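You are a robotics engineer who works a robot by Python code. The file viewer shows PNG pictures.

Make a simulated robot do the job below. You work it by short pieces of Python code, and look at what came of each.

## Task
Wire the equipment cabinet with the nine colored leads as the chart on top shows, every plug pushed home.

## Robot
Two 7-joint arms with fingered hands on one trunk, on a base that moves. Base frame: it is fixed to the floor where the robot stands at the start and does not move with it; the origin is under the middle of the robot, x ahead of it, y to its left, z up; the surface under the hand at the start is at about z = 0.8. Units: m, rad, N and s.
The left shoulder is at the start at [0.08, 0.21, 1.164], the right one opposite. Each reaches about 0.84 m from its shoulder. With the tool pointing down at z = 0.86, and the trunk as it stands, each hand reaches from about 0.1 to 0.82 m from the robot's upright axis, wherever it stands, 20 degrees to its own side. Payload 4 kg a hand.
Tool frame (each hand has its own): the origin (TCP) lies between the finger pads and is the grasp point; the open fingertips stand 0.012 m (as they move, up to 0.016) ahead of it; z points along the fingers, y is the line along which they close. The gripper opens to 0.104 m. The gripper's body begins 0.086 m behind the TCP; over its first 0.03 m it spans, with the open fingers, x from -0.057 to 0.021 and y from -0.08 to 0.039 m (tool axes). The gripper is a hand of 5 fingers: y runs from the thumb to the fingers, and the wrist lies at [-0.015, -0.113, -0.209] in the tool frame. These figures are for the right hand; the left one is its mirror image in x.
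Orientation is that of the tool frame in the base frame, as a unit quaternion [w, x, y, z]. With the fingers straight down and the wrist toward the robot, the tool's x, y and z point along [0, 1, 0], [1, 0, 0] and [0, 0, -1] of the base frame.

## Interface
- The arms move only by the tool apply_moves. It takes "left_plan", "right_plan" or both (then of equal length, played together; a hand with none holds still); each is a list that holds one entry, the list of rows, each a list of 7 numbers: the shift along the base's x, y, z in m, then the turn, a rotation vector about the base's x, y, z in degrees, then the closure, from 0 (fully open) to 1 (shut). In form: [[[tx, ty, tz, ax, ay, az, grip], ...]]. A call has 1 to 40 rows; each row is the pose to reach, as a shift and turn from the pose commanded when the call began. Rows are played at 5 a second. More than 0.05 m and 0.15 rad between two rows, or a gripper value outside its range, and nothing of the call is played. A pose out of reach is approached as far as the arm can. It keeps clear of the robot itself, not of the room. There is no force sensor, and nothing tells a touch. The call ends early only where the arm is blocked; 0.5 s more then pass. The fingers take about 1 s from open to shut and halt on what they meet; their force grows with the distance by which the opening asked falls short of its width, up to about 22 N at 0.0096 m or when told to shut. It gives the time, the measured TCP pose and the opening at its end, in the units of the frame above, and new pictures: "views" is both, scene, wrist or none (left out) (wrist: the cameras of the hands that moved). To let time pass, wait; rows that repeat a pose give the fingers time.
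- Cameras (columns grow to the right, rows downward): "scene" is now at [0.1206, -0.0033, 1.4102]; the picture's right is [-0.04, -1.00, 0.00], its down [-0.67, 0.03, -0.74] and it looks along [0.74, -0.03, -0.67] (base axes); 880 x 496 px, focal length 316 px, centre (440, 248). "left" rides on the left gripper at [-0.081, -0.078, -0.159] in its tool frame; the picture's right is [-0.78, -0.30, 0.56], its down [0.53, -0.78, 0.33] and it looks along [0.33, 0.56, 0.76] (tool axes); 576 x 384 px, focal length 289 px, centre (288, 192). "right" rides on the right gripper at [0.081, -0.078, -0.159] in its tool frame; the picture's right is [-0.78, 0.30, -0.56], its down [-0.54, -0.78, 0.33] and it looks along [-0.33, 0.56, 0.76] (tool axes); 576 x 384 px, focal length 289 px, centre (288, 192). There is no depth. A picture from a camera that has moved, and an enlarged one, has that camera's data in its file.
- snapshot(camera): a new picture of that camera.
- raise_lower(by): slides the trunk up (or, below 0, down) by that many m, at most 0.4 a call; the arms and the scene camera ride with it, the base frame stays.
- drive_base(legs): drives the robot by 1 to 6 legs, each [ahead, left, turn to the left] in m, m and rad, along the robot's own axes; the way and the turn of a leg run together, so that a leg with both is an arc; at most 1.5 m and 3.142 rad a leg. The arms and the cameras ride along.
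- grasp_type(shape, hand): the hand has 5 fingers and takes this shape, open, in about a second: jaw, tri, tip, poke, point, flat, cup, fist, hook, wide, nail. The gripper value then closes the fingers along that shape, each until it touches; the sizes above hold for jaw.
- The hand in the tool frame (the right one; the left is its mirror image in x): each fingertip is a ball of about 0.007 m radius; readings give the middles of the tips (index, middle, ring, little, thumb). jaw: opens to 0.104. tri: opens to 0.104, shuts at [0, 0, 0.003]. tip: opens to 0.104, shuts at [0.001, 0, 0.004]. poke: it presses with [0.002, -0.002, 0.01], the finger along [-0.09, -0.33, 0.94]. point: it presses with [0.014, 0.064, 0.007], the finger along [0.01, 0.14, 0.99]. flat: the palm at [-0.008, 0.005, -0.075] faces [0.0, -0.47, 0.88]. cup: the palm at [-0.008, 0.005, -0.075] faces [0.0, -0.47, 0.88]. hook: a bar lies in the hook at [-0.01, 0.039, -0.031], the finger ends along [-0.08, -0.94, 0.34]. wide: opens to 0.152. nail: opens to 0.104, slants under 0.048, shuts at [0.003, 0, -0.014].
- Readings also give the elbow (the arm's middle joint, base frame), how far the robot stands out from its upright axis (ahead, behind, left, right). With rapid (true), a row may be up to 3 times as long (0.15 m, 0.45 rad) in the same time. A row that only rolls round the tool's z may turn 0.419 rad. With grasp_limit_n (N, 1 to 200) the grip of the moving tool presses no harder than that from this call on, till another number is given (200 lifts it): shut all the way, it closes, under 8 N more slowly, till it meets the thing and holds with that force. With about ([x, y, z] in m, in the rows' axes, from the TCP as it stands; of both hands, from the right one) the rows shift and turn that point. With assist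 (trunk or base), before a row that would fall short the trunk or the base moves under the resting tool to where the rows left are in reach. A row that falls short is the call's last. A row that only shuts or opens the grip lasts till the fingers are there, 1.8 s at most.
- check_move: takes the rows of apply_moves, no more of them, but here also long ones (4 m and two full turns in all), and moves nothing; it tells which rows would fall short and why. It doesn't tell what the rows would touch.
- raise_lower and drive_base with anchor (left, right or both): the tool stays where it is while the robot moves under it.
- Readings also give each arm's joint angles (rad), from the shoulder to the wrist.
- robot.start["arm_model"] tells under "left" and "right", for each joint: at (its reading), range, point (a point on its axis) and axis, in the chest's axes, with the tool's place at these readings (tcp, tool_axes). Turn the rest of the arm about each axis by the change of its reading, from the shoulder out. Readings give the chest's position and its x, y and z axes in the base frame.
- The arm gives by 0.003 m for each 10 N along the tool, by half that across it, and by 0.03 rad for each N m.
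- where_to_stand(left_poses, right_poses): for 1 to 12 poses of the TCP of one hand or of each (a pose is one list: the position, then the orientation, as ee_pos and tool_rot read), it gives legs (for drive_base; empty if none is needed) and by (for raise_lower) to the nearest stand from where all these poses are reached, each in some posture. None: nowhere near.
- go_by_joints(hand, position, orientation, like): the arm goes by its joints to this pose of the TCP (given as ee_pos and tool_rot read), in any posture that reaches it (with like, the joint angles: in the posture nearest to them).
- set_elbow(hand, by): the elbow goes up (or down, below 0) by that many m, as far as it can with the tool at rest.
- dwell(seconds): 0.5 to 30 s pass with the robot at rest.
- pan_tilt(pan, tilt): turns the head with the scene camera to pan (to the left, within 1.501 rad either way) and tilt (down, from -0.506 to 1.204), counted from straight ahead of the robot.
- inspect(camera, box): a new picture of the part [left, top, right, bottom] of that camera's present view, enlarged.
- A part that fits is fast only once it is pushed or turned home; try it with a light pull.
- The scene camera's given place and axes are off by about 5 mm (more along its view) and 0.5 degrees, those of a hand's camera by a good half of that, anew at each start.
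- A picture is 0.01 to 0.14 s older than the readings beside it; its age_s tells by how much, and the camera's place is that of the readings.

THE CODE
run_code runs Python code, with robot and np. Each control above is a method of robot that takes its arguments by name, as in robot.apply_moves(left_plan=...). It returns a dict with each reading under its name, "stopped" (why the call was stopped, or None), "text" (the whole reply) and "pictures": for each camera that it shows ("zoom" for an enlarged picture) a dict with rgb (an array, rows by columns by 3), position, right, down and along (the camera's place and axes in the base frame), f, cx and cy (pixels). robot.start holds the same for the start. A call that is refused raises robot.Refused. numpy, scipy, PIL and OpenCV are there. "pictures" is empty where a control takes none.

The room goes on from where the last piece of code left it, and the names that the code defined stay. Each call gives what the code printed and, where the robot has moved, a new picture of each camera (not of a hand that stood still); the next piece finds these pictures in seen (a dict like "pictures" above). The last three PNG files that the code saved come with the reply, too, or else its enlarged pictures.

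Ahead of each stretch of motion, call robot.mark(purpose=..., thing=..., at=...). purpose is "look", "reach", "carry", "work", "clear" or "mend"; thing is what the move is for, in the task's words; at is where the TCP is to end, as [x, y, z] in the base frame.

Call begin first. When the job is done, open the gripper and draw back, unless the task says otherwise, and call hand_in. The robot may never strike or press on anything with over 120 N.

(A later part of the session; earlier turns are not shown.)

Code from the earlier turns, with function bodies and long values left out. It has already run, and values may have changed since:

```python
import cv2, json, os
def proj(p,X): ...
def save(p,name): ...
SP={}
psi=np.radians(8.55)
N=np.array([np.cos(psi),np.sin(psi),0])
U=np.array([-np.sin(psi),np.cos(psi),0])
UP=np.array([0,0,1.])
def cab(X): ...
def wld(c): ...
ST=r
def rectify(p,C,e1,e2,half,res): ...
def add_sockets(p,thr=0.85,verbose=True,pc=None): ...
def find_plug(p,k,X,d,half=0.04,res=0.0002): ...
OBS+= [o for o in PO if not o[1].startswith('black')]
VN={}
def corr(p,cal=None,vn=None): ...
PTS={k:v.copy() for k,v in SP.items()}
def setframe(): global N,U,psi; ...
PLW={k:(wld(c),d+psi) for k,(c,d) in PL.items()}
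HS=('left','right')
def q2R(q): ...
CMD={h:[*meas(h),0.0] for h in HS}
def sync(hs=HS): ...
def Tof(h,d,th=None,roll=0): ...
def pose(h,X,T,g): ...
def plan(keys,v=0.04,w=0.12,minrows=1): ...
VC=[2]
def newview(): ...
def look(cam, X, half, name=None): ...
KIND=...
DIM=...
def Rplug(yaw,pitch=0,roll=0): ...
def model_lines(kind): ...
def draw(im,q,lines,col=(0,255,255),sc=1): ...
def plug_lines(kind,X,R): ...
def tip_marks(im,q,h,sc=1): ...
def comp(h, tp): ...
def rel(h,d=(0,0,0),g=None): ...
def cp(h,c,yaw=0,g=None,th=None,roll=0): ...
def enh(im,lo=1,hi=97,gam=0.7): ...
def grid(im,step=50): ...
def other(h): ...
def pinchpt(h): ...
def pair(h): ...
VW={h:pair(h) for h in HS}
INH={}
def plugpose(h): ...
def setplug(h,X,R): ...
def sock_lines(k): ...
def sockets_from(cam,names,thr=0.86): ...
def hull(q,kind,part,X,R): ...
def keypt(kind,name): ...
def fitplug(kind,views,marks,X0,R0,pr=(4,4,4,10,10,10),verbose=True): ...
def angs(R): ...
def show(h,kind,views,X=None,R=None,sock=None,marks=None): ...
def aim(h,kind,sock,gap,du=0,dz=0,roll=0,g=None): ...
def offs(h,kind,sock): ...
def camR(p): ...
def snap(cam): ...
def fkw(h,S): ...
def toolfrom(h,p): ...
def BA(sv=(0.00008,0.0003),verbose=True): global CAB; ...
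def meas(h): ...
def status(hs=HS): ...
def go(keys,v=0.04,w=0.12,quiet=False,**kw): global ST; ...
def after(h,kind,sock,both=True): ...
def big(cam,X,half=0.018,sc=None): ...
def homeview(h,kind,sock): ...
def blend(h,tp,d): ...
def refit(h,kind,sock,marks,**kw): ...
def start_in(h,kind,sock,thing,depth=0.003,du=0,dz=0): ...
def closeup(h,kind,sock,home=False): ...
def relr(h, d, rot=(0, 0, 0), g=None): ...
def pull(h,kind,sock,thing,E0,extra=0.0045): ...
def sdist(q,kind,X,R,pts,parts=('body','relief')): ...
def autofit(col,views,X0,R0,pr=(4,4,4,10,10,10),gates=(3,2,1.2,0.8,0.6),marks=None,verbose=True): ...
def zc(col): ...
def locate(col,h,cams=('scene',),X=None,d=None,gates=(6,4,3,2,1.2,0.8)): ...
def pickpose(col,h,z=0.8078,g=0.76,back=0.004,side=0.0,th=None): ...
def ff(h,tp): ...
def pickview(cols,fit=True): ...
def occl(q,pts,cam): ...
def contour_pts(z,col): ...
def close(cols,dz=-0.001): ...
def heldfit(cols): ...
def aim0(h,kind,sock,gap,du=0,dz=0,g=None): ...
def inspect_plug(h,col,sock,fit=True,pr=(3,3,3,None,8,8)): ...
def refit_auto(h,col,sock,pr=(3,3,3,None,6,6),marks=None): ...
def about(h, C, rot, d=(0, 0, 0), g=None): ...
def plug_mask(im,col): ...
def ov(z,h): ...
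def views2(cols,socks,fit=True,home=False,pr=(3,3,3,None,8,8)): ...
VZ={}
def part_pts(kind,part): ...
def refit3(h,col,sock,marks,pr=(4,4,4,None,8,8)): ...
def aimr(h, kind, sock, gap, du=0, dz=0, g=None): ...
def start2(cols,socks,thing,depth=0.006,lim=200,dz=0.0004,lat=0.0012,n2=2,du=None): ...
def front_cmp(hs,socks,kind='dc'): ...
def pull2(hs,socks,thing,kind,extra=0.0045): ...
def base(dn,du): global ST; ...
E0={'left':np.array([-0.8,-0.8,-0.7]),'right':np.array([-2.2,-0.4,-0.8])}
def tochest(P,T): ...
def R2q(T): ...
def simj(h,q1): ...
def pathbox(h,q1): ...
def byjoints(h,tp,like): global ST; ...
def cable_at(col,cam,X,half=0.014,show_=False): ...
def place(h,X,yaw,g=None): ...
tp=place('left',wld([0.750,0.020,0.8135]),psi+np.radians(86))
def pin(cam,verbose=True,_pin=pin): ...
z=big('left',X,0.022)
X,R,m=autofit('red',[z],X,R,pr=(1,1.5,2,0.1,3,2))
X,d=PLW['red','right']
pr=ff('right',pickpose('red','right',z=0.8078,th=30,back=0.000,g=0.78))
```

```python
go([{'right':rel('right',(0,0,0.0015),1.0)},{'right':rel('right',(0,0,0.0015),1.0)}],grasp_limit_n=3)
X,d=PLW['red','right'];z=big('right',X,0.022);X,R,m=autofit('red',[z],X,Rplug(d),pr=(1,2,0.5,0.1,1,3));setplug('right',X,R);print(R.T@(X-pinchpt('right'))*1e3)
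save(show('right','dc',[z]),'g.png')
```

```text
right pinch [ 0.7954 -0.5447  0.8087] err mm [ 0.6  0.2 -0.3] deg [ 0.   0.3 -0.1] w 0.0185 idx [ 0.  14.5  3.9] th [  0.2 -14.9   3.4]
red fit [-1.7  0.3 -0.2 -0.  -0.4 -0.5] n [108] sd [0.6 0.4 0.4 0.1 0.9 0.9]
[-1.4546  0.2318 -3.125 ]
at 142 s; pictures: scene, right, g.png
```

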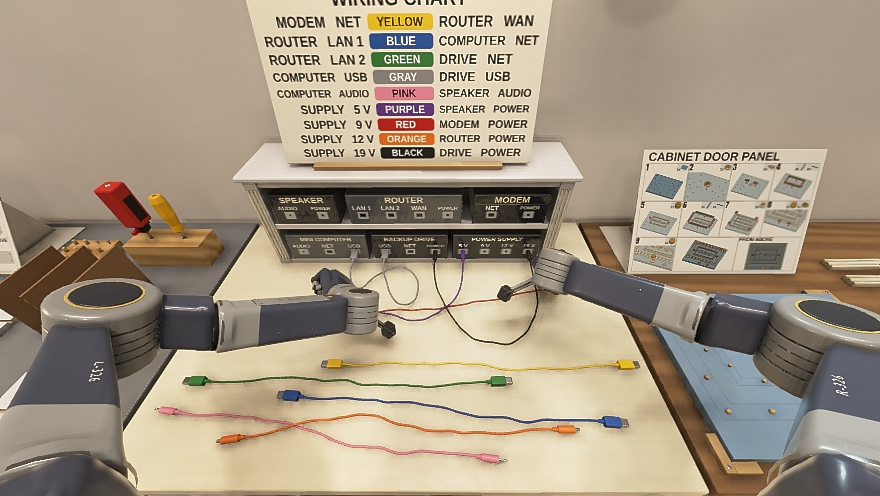

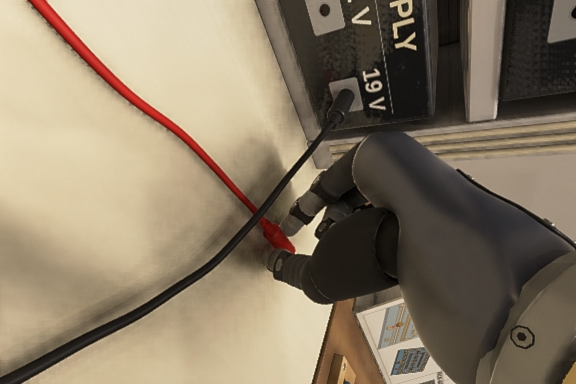

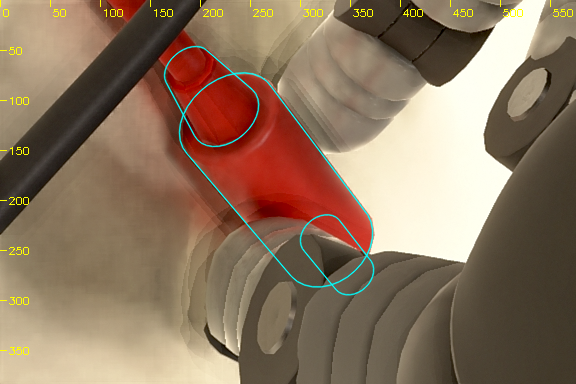

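```python
def wait(s=0.5):
    global ST
    ST=robot.dwell(seconds=s);newview();status()
wait(0.5);save(show('right','dc',[big('right',plugpose('right')[0],0.022)]),'g.png')
```

```text
left pinch [0.7488 0.0146 0.8088] err mm [-3.4 -1.   2.6] deg [ 0.1 -0.5  0.3] w 0.0035 idx [-0.4 11.1  5.1] th [  0.7 -11.5   4.2]
right pinch [ 0.7952 -0.5449  0.8086] err mm [ 0.5 -0.  -0.4] deg [-0.   0.3 -0.1] w 0.0092 idx [ 1.2 10.3  4.2] th [  0.4 -12.3   2.8]
at 142 s; pictures: scene, g.png
```

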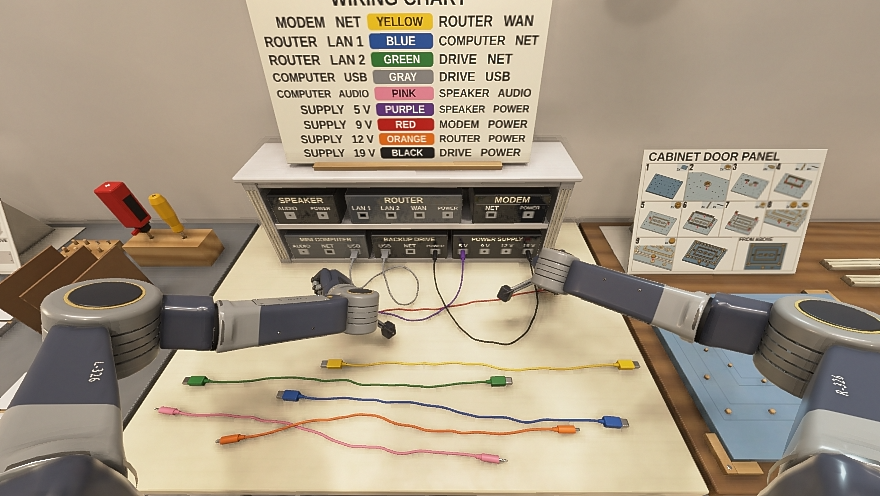

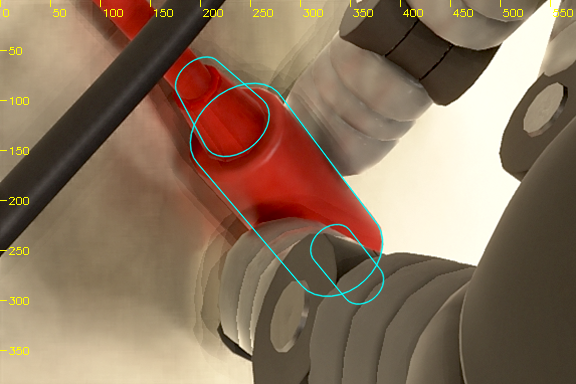

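```python
tl=place('left',wld([0.585,-0.012,0.845]),psi+np.radians(86));tr=place('right',wld([0.558,-0.572,0.8055]),psi-np.radians(88))
keys=[{'left':rel('left',(-0.004,-0.002,0.022)),'right':rel('right',(-0.003,-0.004,0.012)),'n':2},
{'left':blend('left',tl,(0.07,0.01,-0.008)),'right':blend('right',tr,(0.10,0.008,0.017))},
{'left':blend('left',tl,(0.004,0,0)),'right':blend('right',tr,(0.008,0,0.015))},{'left':tl,'right':tr,'n':2}]
robot.mark(purpose='carry',thing='red lead',at=tl[0].tolist())
go(keys,v=0.035,grasp_limit_n=3);print([ST[h+'_joint angles'] for h in HS])
save(np.hstack([enh(big('scene',wld([0.62,-0.33,0.8]),0.17)['rgb']),show('left','dc',[big('left',plugpose('left')[0],0.022)])]),'g.png')
```

```text
left pinch [ 0.5851 -0.0188  0.8438] err mm [-1.2 -1.8  0.2] deg [ 0.1 -0.1  0.3] w 0.0068 idx [-1.1 12.   3.5] th [ -1.  -11.    2.5]
right pinch [ 0.5581 -0.574   0.8104] err mm [ 0.9 -0.5  2.1] deg [-0.3 -0.   0.1] w 0.0043 idx [ 1.  10.2  5.7] th [  0.8 -10.6   3.3]
[[0.627, 1.279, -2.145, 2.026, 0.278, -1.95, 1.211], [1.218, 1.26, -2.239, 2.194, 0.11, -1.484, 1.148]]
at 145 s; pictures: scene, right, left, g.png
```

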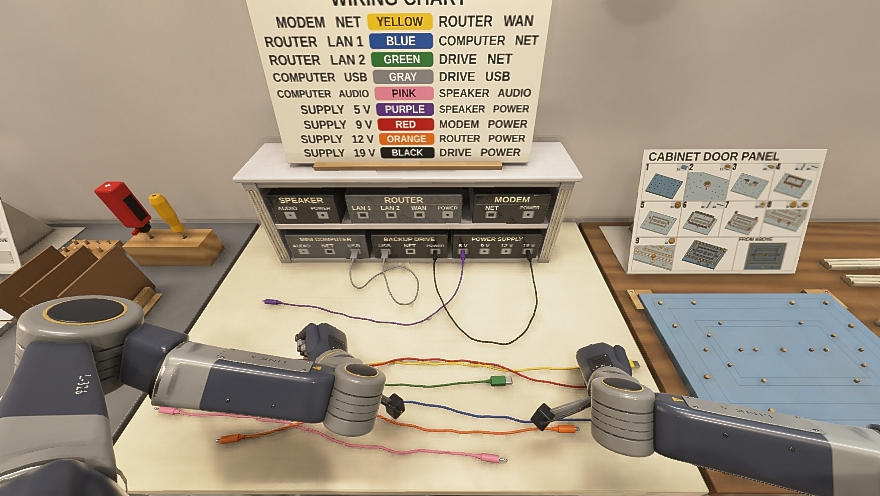

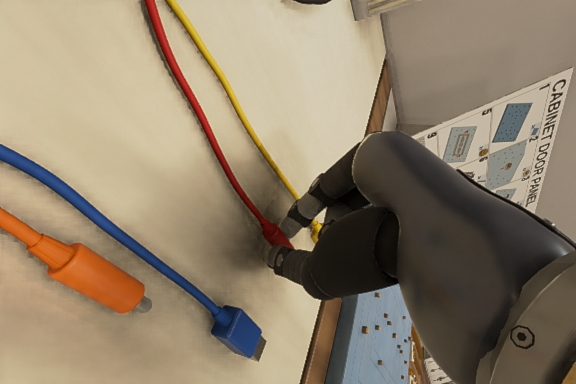

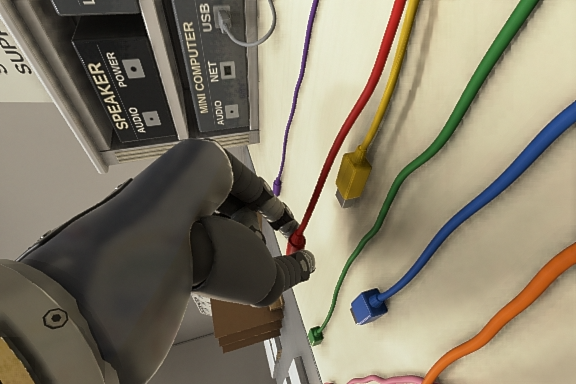

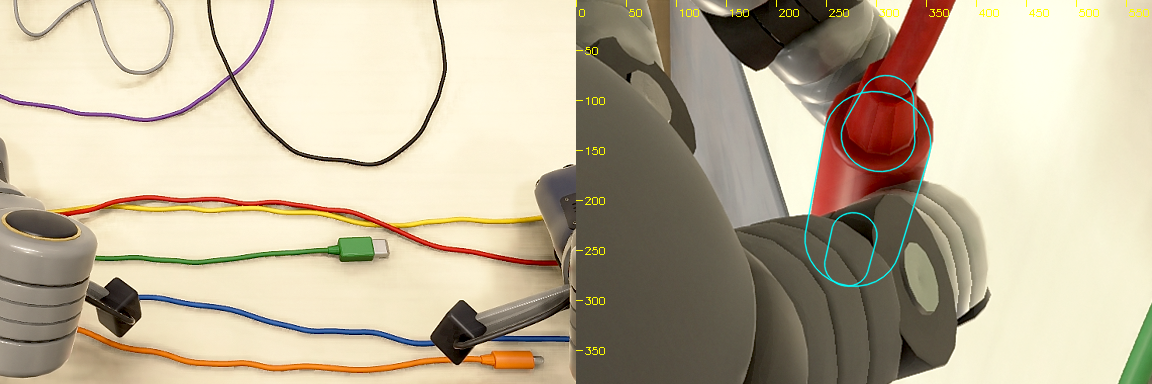

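```python
E0['left']=np.array([-1.0,-1.0,-0.5])
tl=aimr('left','dc','v9',0.005)
keys=[{'left':cp('left',(0.61,-0.07,0.895),75)},{'left':cp('left',(0.70,-0.22,0.905),42)},{'left':cp('left',(0.79,-0.365,0.872),8)},{'left':blend('left',tl,(-0.012,0.001,0.003))},{'left':tl,'n':1.5}]
robot.mark(purpose='carry',thing='red lead',at=tl[0].tolist())
go(keys,v=0.045,grasp_limit_n=5,quiet=True)
vp=cp('right',(0.80,-0.615,0.875),0,0.76,45)
robot.mark(purpose='clear',thing='red lead',at=vp[0].tolist())
go([{'right':rel('right',(0,0,0.0005),0.78)}],quiet=True,grasp_limit_n=200)
go([{'right':rel('right',(0.004,0,0.03),0.78),'n':2},{'right':cp('right',(0.68,-0.60,0.885),-45,0.76,38)},{'right':vp}],quiet=True)
print([ST[h+'_joint angles'] for h in HS])
views2({'left':'red'},{'left':'v9'})
```

```text
[[-0.026, 1.491, -2.157, 0.965, 0.508, -0.143, 0.344], [1.107, 1.014, -1.162, 1.157, 1.714, -1.1, -2.1]]
left pinch [ 0.8515 -0.3795  0.8409] err mm [-2.4  2.8 -1.4] deg [0.  0.3 0.2] w 0.0056 idx [-1.1 10.6  5.1] th [  0.6 -11.3   2.7]
red fit [ 1.  -2.6 -0.  -0.  -0.7 -5.3] n [59, 63] sd [0.3 0.3 0.1 0.1 0.4 1.6]
left end-socket mm [-5.4 -0.8 -0.8] angles [-5.1  0.4  0.3]
in hand [ 5.8 -2.7  1. ]
clock 157.0
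at 157 s; pictures: scene, right, left, g.png
```

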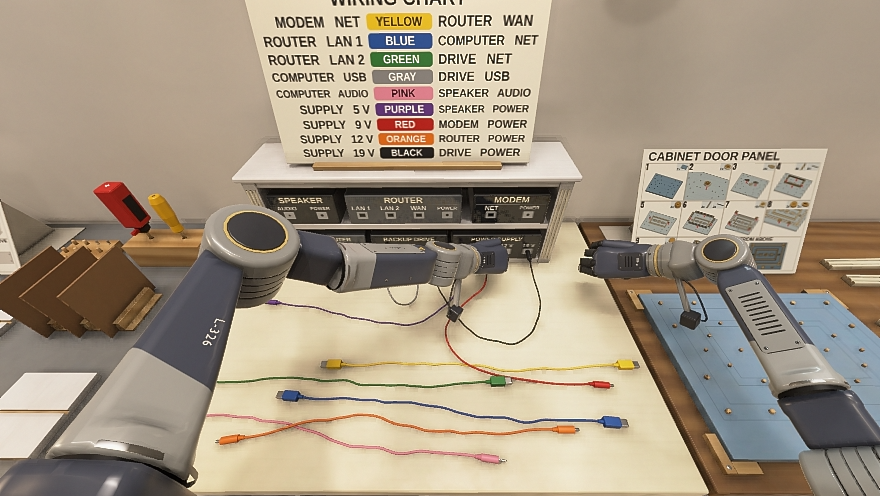

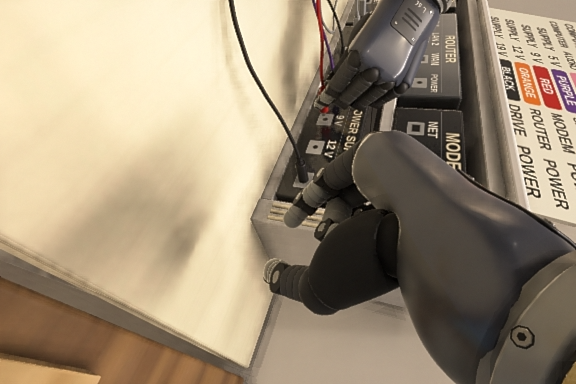

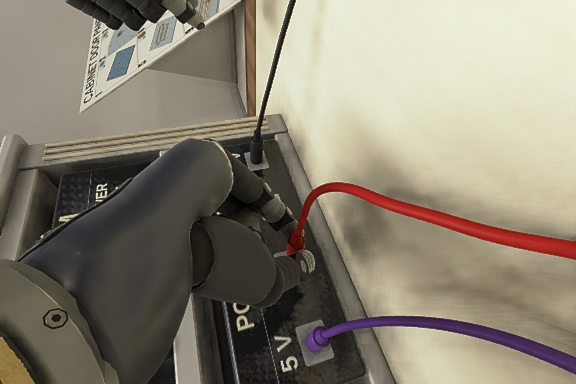

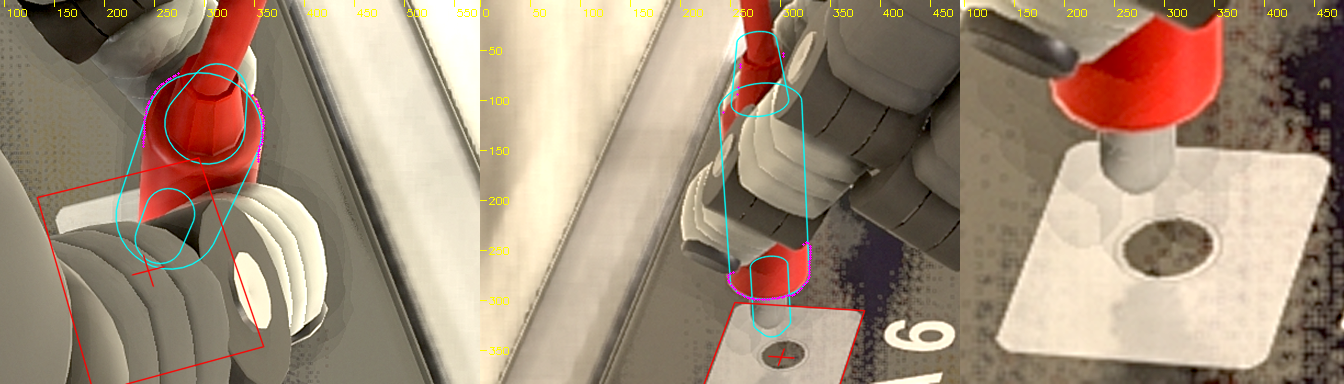

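```python
for h in HS:
    v=h+str(VC[0]);print(v,(VN.get(v,np.zeros(6))*1e3).round(1))
    for o in OBS:
        if o[0]['view']==v: print('  ',o[1],((proj(corr(o[0],vn=np.zeros(6)),PTS[o[1]])-o[2])/o[3]*0.25).round(1))
z=big('left',SP['v5'],0.03);im=enh(z['rgb']);draw(im,corr(z,vn=np.zeros(6)),sock_lines('v5'),(255,0,0));draw(im,corr(z),sock_lines('v5'),(0,255,0))
z=big('left',SP['v19'],0.03);im2=enh(z['rgb']);draw(im2,corr(z,vn=np.zeros(6)),sock_lines('v19'),(255,0,0));draw(im2,corr(z),sock_lines('v19'),(0,255,0))
save(np.hstack([im,im2]),'g.png')
```

```text
left61 [0. 0. 0. 0. 0. 0.]
right61 [-0.1  1.1  0.1 -3.8 -0.4  0.1]
   md_net [-0.5  3. ]
   v9 [-0.4  2.9]
   v12 [-0.2  2.7]
at 157 s; pictures: g.png
```

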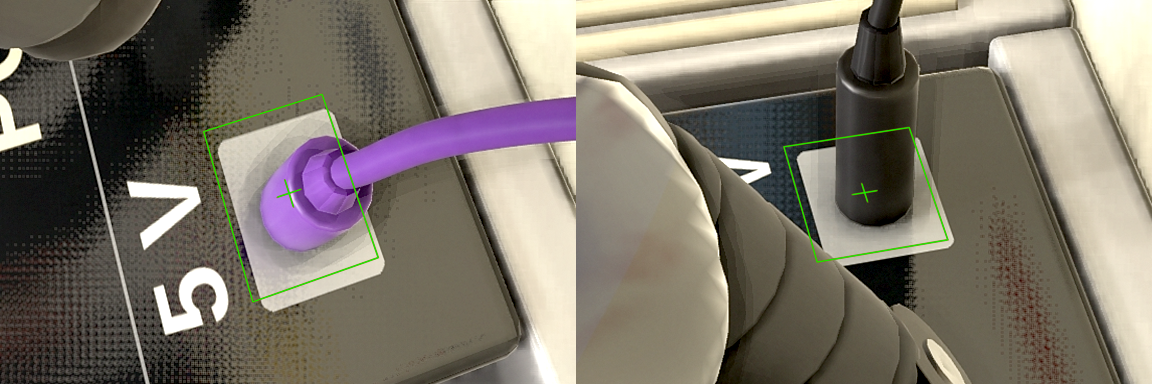

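```python
PW,PH=0.0239,0.0199
def find_socket(p,C,half=0.019,res=0.00025,search=0.005):
    im,ok,g=rectify(p,C,-U,-UP,half,res)
    L=np.log(cv2.GaussianBlur(im.astype(np.float32).mean(2),(0,0),1.2)+15)
    okk=cv2.erode(ok.astype(np.uint8),np.ones((7,7),np.uint8)).astype(bool)
    gy,gx=np.gradient(L);gx=gx*okk;gy=gy*okk
    n=len(g);c=n//2;w=int(round(PW/res/2));h=int(round(PH/res/2));s=int(search/res);m=6
    cl=lambda a: np.clip(a,0,0.06)/0.06
    V=lambda a: cv2.blur(cl(a),(1,2*(h-m)+1));Hh=lambda a: cv2.blur(cl(a),(2*(w-m)+1,1))
    l,r,t,b=V(gx),V(-gx),Hh(gy),Hh(-gy);S=slice(c-s,c+s+1);sh=lambda k: slice(c-s+k,c+s+1+k)
    sc=l[S,sh(-w)]+r[S,sh(w)]+t[sh(-h),S]+b[sh(h),S]
    j,i=np.unravel_index(sc.argmax(),sc.shape);j+=c-s;i+=c-s
    def edge(A):   # rows: samples along the edge, columns: across
        k=A[:,1:-1].argmax(1)+1;ix=np.arange(len(A));pk=A[ix,k];good=(pk>0.045)&(k>1)&(k<A.shape[1]-2)
        den=A[ix,k-1]-2*pk+A[ix,k+1];d=k+0.5*(A[ix,k-1]-A[ix,k+1])/np.where(den==0,-1,den)-(A.shape[1]-1)/2
        if good.sum()<8: return None
        md=np.median(d[good]);good&=np.abs(d-md)<0.6
        return (d[good].mean(),good.mean()) if good.mean()>0.35 else None
    e=5;rs=slice(j-h+m,j+h-m+1);cs=slice(i-w+m,i+w-m+1)
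    E=[edge(gx[rs,i-w-e:i-w+e+1]),edge(-gx[rs,i+w-e:i+w+e+1]),edge(gy[j-h-e:j-h+e+1,cs].T),edge(-gy[j+h-e:j+h+e+1,cs].T)]
    ex=PW/res/2-w;ey=PH/res/2-h
    xs=[E[k][0]+sg*ex for k,sg in((0,1),(1,-1)) if E[k]];ys=[E[k][0]+sg*ey for k,sg in((2,1),(3,-1)) if E[k]]
    if not xs or not ys or len(xs)+len(ys)<3 or np.ptp(xs)>2.6 or np.ptp(ys)>2.6: return None
    a=g[i]+np.mean(xs)*res;b_=g[j]+np.mean(ys)*res;q=sum(x[1] for x in E if x)/4
    return proj(p,C-a*U-b_*UP),q,(a,b_),(np.diff(xs),np.diff(ys))
def sockets_from(cam,names,thr=0.45,nmax=6):
    out=[];p=snap(cam);q=corr(p);H,W=p['rgb'].shape[:2];cand=[]
    for k in names:
        uv=proj(q,SP[k]);d=SP[k]-q['position']
        if not(d@q['along']>0 and 6<uv[0]<W-6 and 6<uv[1]<H-6) or d@N/np.linalg.norm(d)<0.35: continue
        im,ok,_=rectify(q,SP[k],-U,-UP,0.019,0.0005)
        cand.append((np.linalg.norm(d),k))
    for _,k in sorted(cand):
        z=look(cam,SP[k],0.025);r=find_socket(corr(z),SP[k])
        if r and r[1]>thr:
            OBS.append(({kk:v for kk,v in z.items() if kk!='rgb'},k,r[0],0.00025/r[1]*z['f']/np.linalg.norm(SP[k]-z['position'])));out.append((k,round(float(r[1]),2),round(float(r[2][0])*1e3,1),round(float(r[2][1])*1e3,1),np.round(np.r_[r[3]]*0.25,2).tolist()))
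        if len(out)>=(nmax if cam!='scene' else 5): break
    print(cam,out)
newview()
for c in('left','right','scene'): sockets_from(c,SP)
SV=(0.001,0.002)
for c in('left','right','scene'): pin(c)
X,R=plugpose('left');Tm=meas('left')[1];R0=Rplug(psi);setplug('left',pinchpt('left')+R0@np.array([0.0048,-0.0003,0.001]),R0)
views2({'left':'red'},{'left':'v9'})
```

```text
left [('v5', 0.87, -2.1, 1.0, [0.57, 0.14]), ('v19', 0.69, -2.0, 1.1, [0.22])]
right []
scene [('rt_pow', 1.0, -0.6, -0.1, [0.42, 0.3]), ('wan', 1.0, -0.6, -0.0, [0.43, -0.04]), ('lan2', 1.0, -0.7, 0.1, [0.45, 0.26]), ('lan1', 1.0, -0.7, -0.0, [0.48, 0.02]), ('md_pow', 1.0, -0.4, -0.1, [0.48, 0.06])]
pin left62 2 [-1.3 -1.2  0.9  0.9 -1.1  0. ] rms 0.24
pin right62 no sockets
pin scene62 5 [ 0.2 -0.   0.4 -0.   0.4  0.4] rms 0.15
left pinch [ 0.8517 -0.3816  0.8419] err mm [-2.2  0.8 -0.4] deg [-0.   0.2  0.1] w 0.0056 idx [-1.1 10.6  5.1] th [  0.6 -11.3   2.7]
red fit [-1.4  0.  -0.3 -0.   2.5  3.1] n [67, 68] sd [0.3 0.2 0.1 0.1 0.4 1.2]
left end-socket mm [-7.6  2.8 -1.3] angles [ 3.1 -2.5  0.1]
in hand [ 3.4 -0.3  0.7]
clock 157.0
at 157 s; pictures: g.png
```

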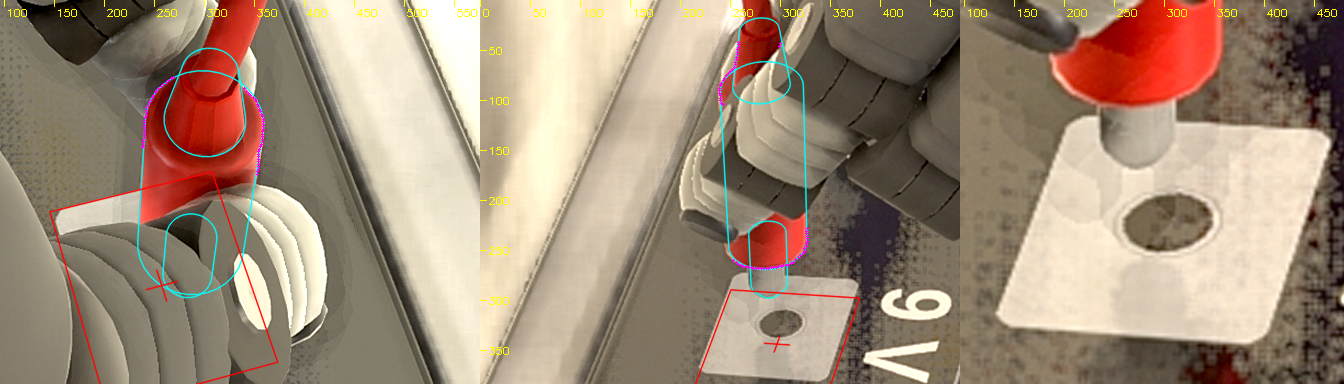

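```python
PW,PH=0.0243,0.0200
find_socket.__defaults__=(0.024,0.00025,0.009)
sockets_from('right',SP);pin('right')
views2({'left':'red'},{'left':'v9'})
```

```text
right [('v19', 0.59, -3.4, 0.6, [0.34, 0.17]), ('v12', 1.0, -3.9, 0.6, [0.39, 0.3]), ('md_net', 0.99, -4.1, -0.2, [0.39, 0.25]), ('v9', 0.91, -4.3, 0.6, [0.39, 0.22]), ('rt_pow', 0.73, -4.9, -0.3, [0.3])]
pin right62 5 [-0.2  1.9 -0.  -2.1 -0.2 -0.3] rms 0.13
left pinch [ 0.8517 -0.3816  0.8419] err mm [-2.2  0.8 -0.4] deg [-0.   0.2  0.1] w 0.0056 idx [-1.1 10.6  5.1] th [  0.6 -11.3   2.7]
red fit [ 2.  -1.4 -0.2 -0.  -0.6 -2.5] n [68, 82] sd [0.3 0.2 0.1 0.1 0.4 1.3]
left end-socket mm [-5.5  0.5 -1.4] angles [ 0.6 -1.9 -0. ]
in hand [ 5.5 -1.6  0.4]
clock 157.0
at 157 s; pictures: g.png
```

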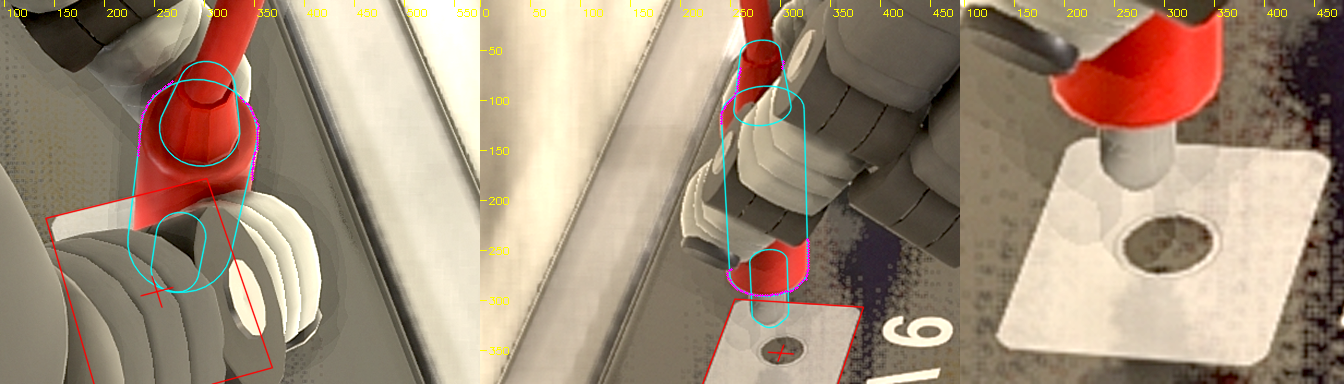

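```python
m=refit_auto('left','red','v9',marks=[{'body':[(232,215),(234,180),(342,188)],'rear':(304,85)},{'rear':(279,53)}])
save(show('left','dc',VW['left']+[VZ['left']],sock='v9')[:,96:1632],'g.png')
```

```text
red fit [ 0.2  0.1 -0.1 -0.   0.2  0.9] n [67, 81] sd [0.1 0.1 0.1 0.1 0.3 0.5]
left end-socket mm [-5.4  1.  -1.5] angles [ 1.5 -2.   0. ]
in hand [ 5.6 -1.4  0.3]
at 157 s; pictures: g.png
```

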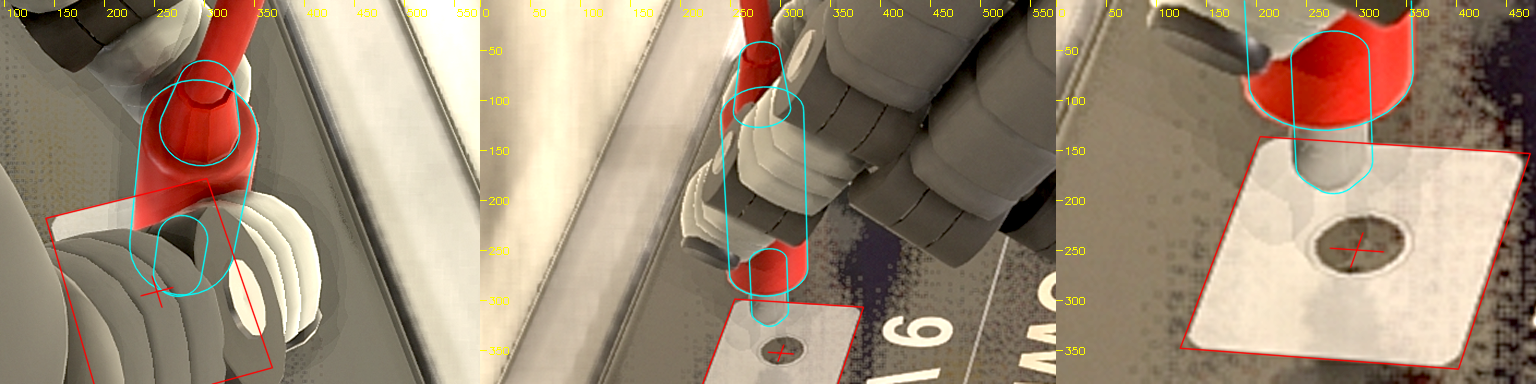

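```python
CO={'left':'red'};SK={'left':'v9'}
start2(CO,SK,'red lead',depth=0.0055,lat=0.0014);views2(CO,SK,pr=(2,2,2,None,4,4))
```

```text
left pinch [ 0.8599 -0.3831  0.8425] err mm [-4.9 -2.  -0.8] deg [0.  0.3 0.1] w 0.0041 idx [-1.1 10.6  5.1] th [-1.9 -9.   2.6]
red fit [-1.2 -0.7  0.5 -0.  -1.   2.8] n [52, 76] sd [0.3 0.2 0.1 0.1 0.4 1.2]
left end-socket mm [ 1.6 -0.9  0.9] angles [2.8 0.9 0. ]
in hand [ 4.4 -2.3  0.9]
clock 158.5
at 158 s; pictures: scene, left, g.png
```

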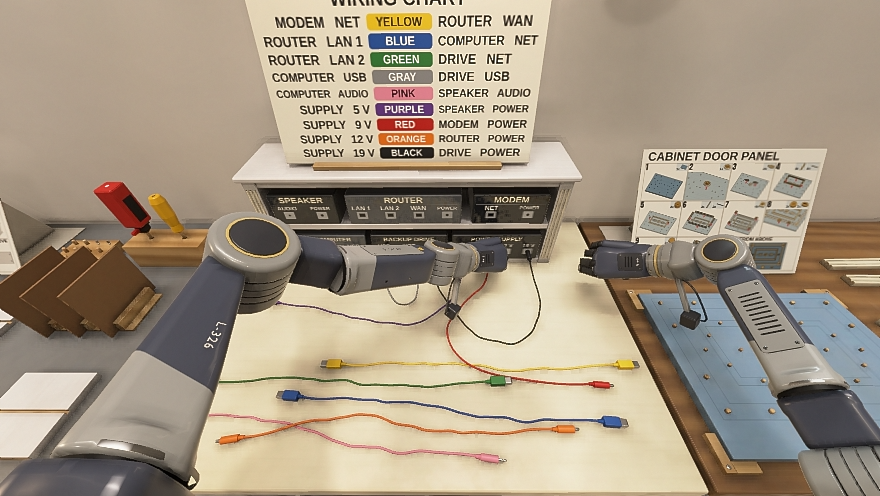

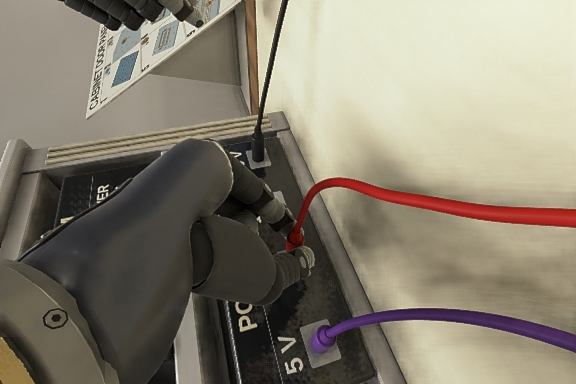

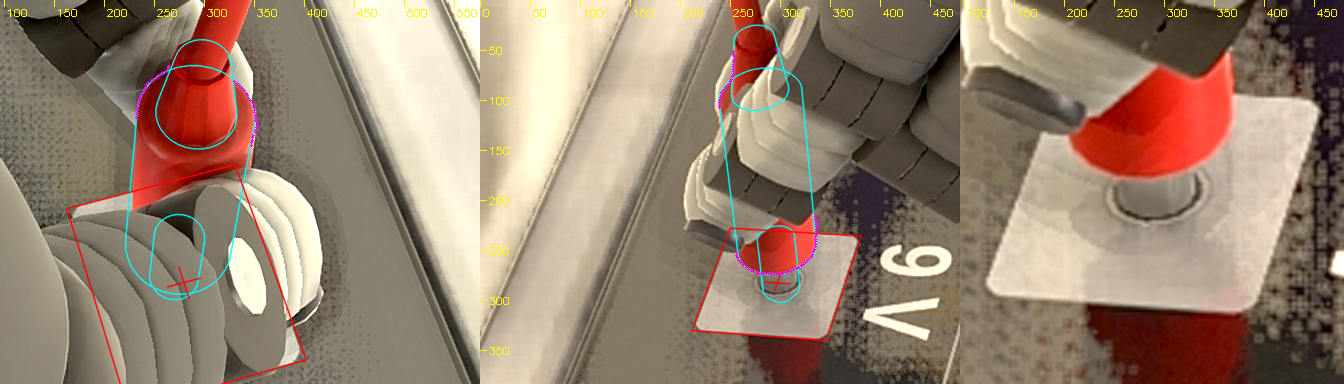

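```python
def push(moves,thing,n=3):
    # moves: hand -> (straighten (u,z), push n, extra lateral)
    k1={'n':1};k2={'n':n}
    for h,((su,sz),dn,lat) in moves.items():
        k1[h]=rel(h,(0.002,su+0.15*lat,sz));k2[h]=rel(h,(dn,su+lat,sz))
    robot.mark(purpose='work',thing=thing,at=k2[list(moves)[0]][0].tolist());go([k1,k2],quiet=True)
    for h in HS: pin(h,False)
    status(list(moves))
def homecheck(cols,socks):
    rows=[]
    for h,col in cols.items():
        kind=KIND[col];X,R=plugpose(h);VW[h]=[big(h,X,0.02),big(other(h),X+0.003*N,0.028)]
        if col not in('black','gray'): refit_auto(h,col,socks[h],pr=(3,2,2,None,4,4))
        rows.append(np.hstack([show(h,kind,VW[h],SP[socks[h]]+0.0003*UP-DIM[kind]['L']/2*N,Rplug(psi),sock=socks[h])[:,96:1056],front_cmp([h],socks,kind)]))
    save(np.vstack(rows),'g.png')
push({'left':((0.0022,0),0.0125,0.003)},'red lead');homecheck(CO,SK)
```

```text
left pinch [ 0.8678 -0.3814  0.8426] err mm [-9.5 -5.4 -0.7] deg [-0.2  0.5 -0.5] w 0.004 idx [-2.  11.1  4.5] th [-2.3 -9.5  3.6]
red fit [-0.9 -0.2 -0.  -0.  -0.  -2.8] n [56, 78] sd [0.3 0.2 0.1 0.1 0.4 1.3]
left end-socket mm [ 8.7 -0.8  0.9] angles [-0.6  0.8 -0.2]
in hand [ 3.5 -2.6  0.9]
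at 160 s; pictures: scene, left, g.png
```

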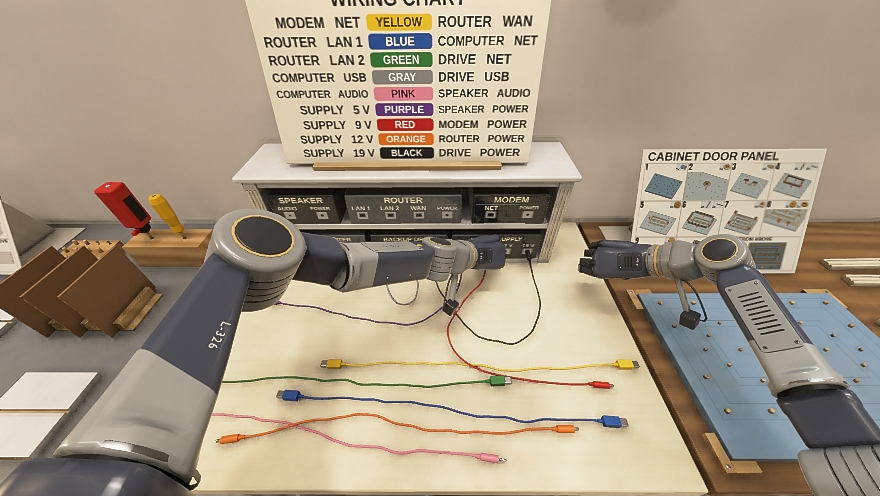

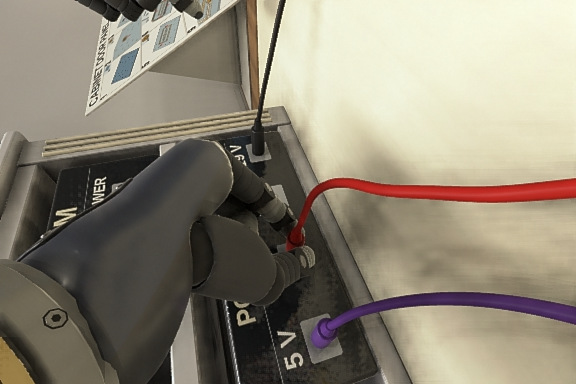

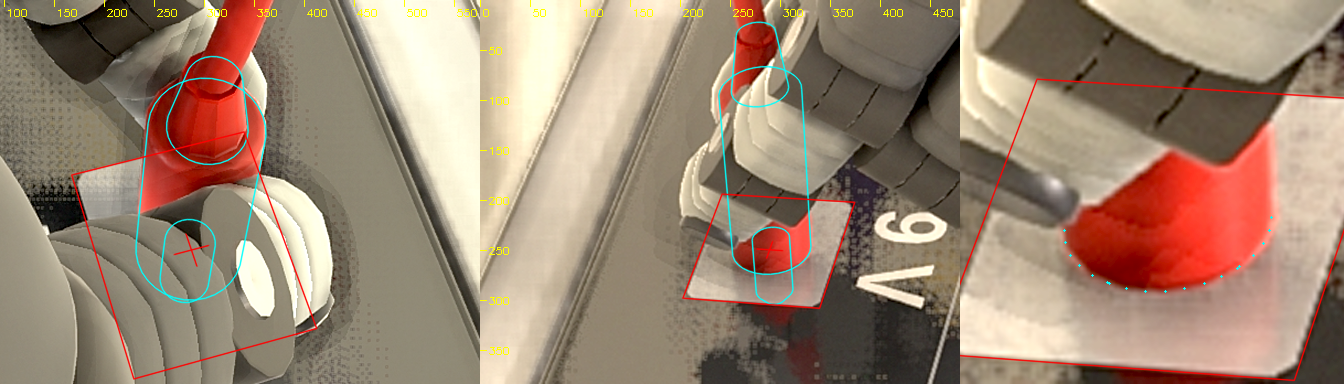

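```python
pull2(['left'],SK,'red lead','dc')
pin('scene');a=locate('purple','left',('scene',),wld([0.755,0.115,0.806]),psi+np.radians(92),gates=(10,6,4,3,2,1.2,0.8))
save(np.hstack([front_cmp(['left'],SK),a]),'g.png')
```

```text
left pinch [ 0.8657 -0.3814  0.8425] err mm [ 0.1  0.7 -0.8] deg [0.1 0.1 0.3] w 0.004 idx [-1.1 11.2  5.2] th [  1.  -10.3   2.8]
pin scene65 5 [ 0.2 -0.   0.1 -0.   0.4  0.2] rms 0.15
purple left [0.7542 0.0932 0.8058] yaw 80.5 [85]
at 161 s; pictures: scene, g.png
```

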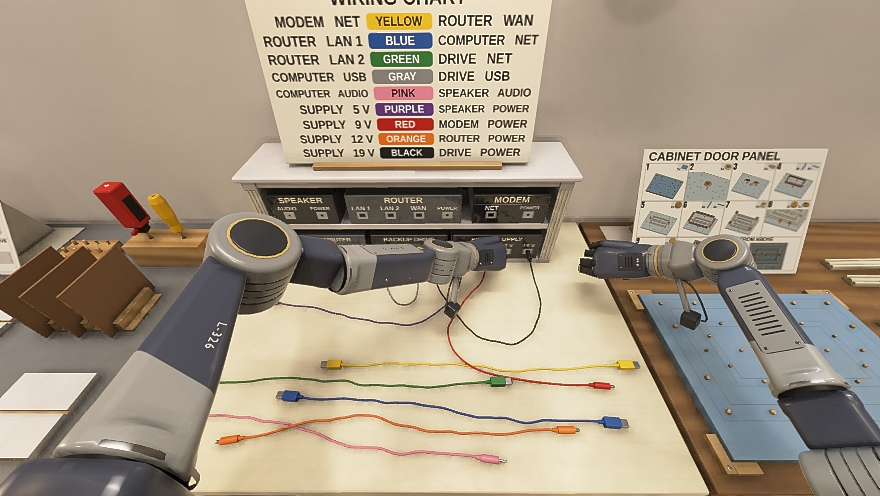

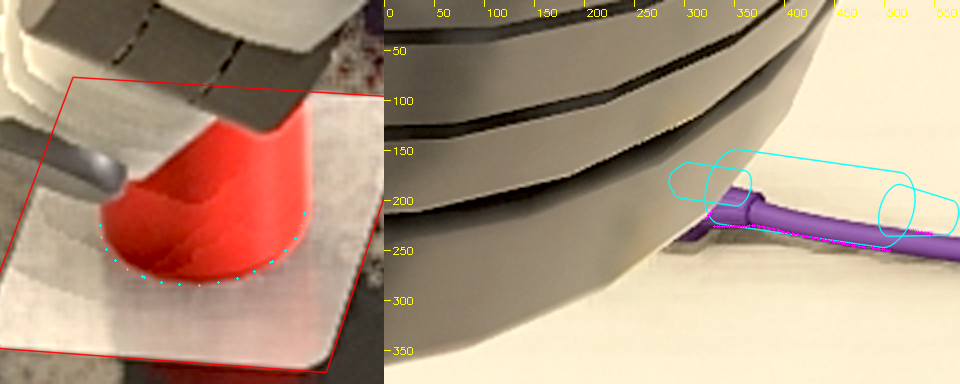

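```python
robot.mark(purpose='clear',thing='red lead',at=rel('left',(-0.02,0,0.035))[0].tolist())
go([{'left':rel('left',(0.0015,0,0),0.74)}],quiet=True)
hv=cp('left',(0.753,0.112,0.842),86,0.76)
keys=[{'left':rel('left',(-0.02,0,0.035),0.74),'n':2},{'left':cp('left',(0.795,-0.17,0.905),28,0.76),'right':cp('right',(0.80,-0.52,0.93),0,None,45)},
{'left':cp('left',(0.76,0.06,0.88),72,0.76),'right':cp('right',(0.805,-0.32,0.98),0,None,45)},{'left':hv,'right':cp('right',(0.81,-0.25,0.99),0,None,45)}]
robot.mark(purpose='reach',thing='purple lead',at=hv[0].tolist())
go(keys,v=0.045,quiet=True);pin('left');pin('right');status();print([ST[h+'_joint angles'] for h in HS])
a=locate('purple','left',('left',),wld([0.754,0.125,0.806]),psi+np.radians(88),gates=(10,6,4,3,2,1.2,0.8));save(a,'g.png')
```

```text
pin left67 3 [ 1.3 -0.6 -0.7  0.7  0.7  0.6] rms 0.21
pin right67 6 [-1.2  1.5 -0.  -1.6 -1.2 -0.2] rms 0.11
left pinch [0.7505 0.1107 0.8419] err mm [-2.5 -1.3 -0.1] deg [0.1 0.1 0.1] w 0.0262 idx [ 0.1 19.6  3.9] th [  0.1 -20.2   3.4]
right pinch [ 0.8097 -0.2516  0.991 ] err mm [-0.3 -1.6  1. ] deg [-0.1  0.2 -0.1] w 0.0246 idx [-0.3 19.7  4. ] th [ -0.5 -19.9   2.9]
[[0.813, 1.414, -2.04, 1.518, 0.311, -1.272, 0.848], [0.405, 1.29, -1.271, 1.447, 1.077, -0.862, -0.833]]
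purple left [0.7552 0.1248 0.8054] yaw 82.8 [122]
at 167 s; pictures: scene, right, left, g.png
```

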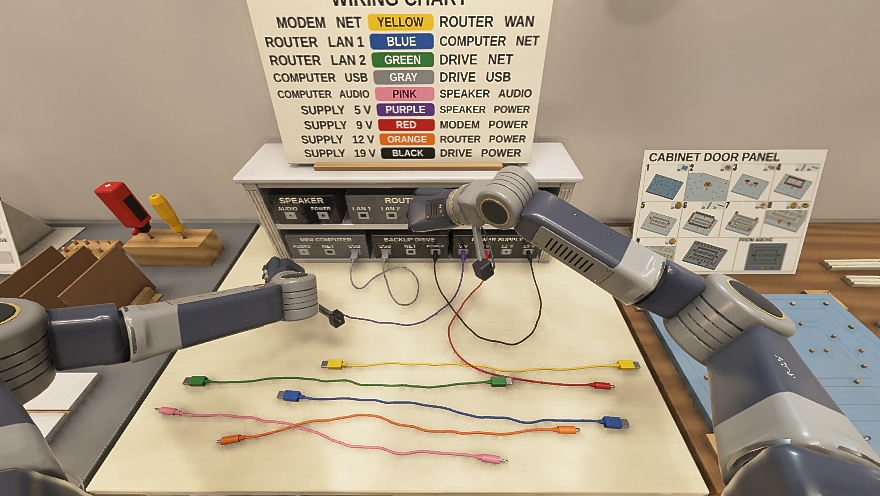

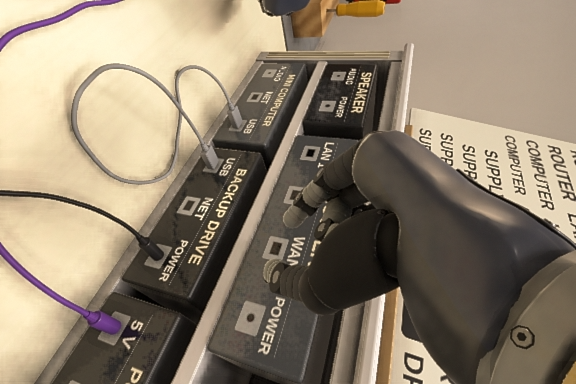

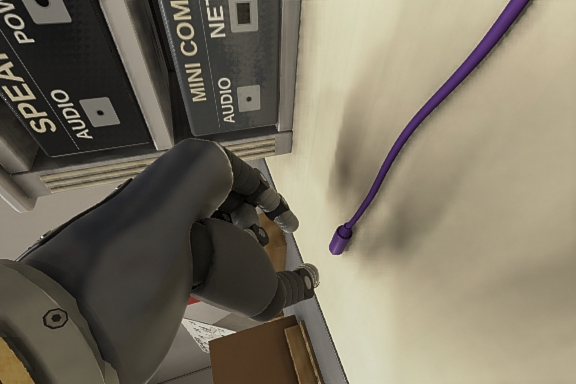

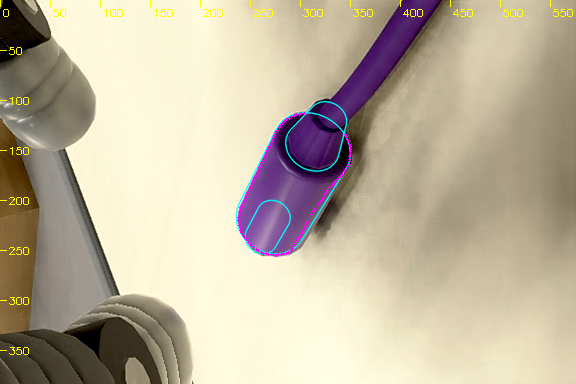

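```python
E0['left']=cab(meas('left')[0]-CMD['left'][0])*1e3
pl=ff('left',pickpose('purple','left',z=0.8083,g=0.81,back=0.0045))
robot.mark(purpose='reach',thing='purple lead',at=pl[0].tolist())
go([{'left':blend('left',pl,(0,0,0.012)),'n':2},{'left':pl,'n':2}],quiet=True,grasp_limit_n=2.5);pin('left');status(['left'])
a=locate('purple','left',('left',));pickview({'left':'purple'})
```

```text
pin left68 3 [ 1.2 -0.6  0.4  0.5  1.2  0.5] rms 0.08
left pinch [0.7539 0.1198 0.8089] err mm [-3.2 -1.8  0.5] deg [ 0.1 -0.2  0.1] w 0.0222 idx [-1.3 17.4  2.8] th [ -0.1 -16.6   2.9]
purple left [0.7551 0.1251 0.8054] yaw 82.1 [71]
left pinch-plug (along, left, up) mm [-5.4  0.4  3.6]
at 168 s; pictures: scene, left, g.png
```

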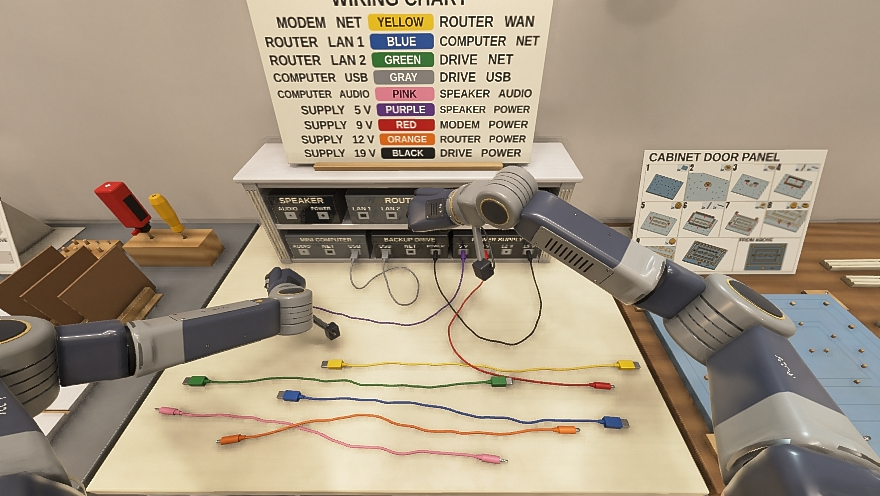

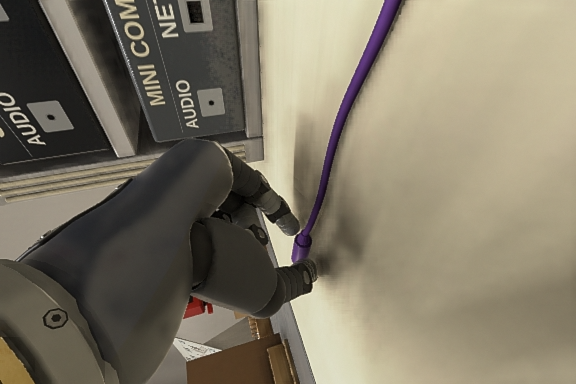

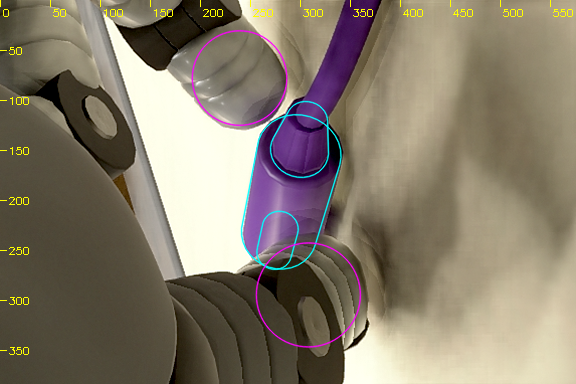

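```python
def close_light(cols,d=None,lim=2.5):
    d=d or {h:(0,0,0) for h in cols}
    if any(np.linalg.norm(v)>0 for v in d.values()): go([{h:rel(h,d[h]) for h in cols},{h:rel(h,d[h],1.0) for h in cols}],grasp_limit_n=lim,quiet=True)
    else: go([{h:rel(h,(0,0,0),1.0) for h in cols}],grasp_limit_n=lim,quiet=True)
    gap=lambda h: ST[h+'_fingertips'][0][1]-ST[h+'_fingertips'][4][1]
    if any(gap(h)>DIM[KIND[c]]['w']+0.0148 for h,c in cols.items()): print('waiting',[round(gap(h),4) for h in cols]);wait(0.5)
    for h in cols: pin(h,False)
    status(list(cols));heldfit(cols)
close_light({'left':'purple'},{'left':(0,0.0012,-0.0005)})
print(cab(SP['pc_usb']),ST['clock'])
```

```text
left pinch [0.7541 0.1219 0.8084] err mm [-3.  -0.9  0.5] deg [ 0.1 -0.3 -0. ] w 0.0125 idx [-0.8 11.9  2.9] th [ -0.2 -10.8   3.2]
purple fit [ 0.2 -2.3 -0.3 -0.  -1.2 -1. ] n [73] sd [0.9 0.6 0.4 0.1 1.3 1.7]
left in hand [ 4.2 -2.3 -3.3]
[ 0.8857 -0.0541  0.8429] 169.9
at 170 s; pictures: scene, left, g.png
```

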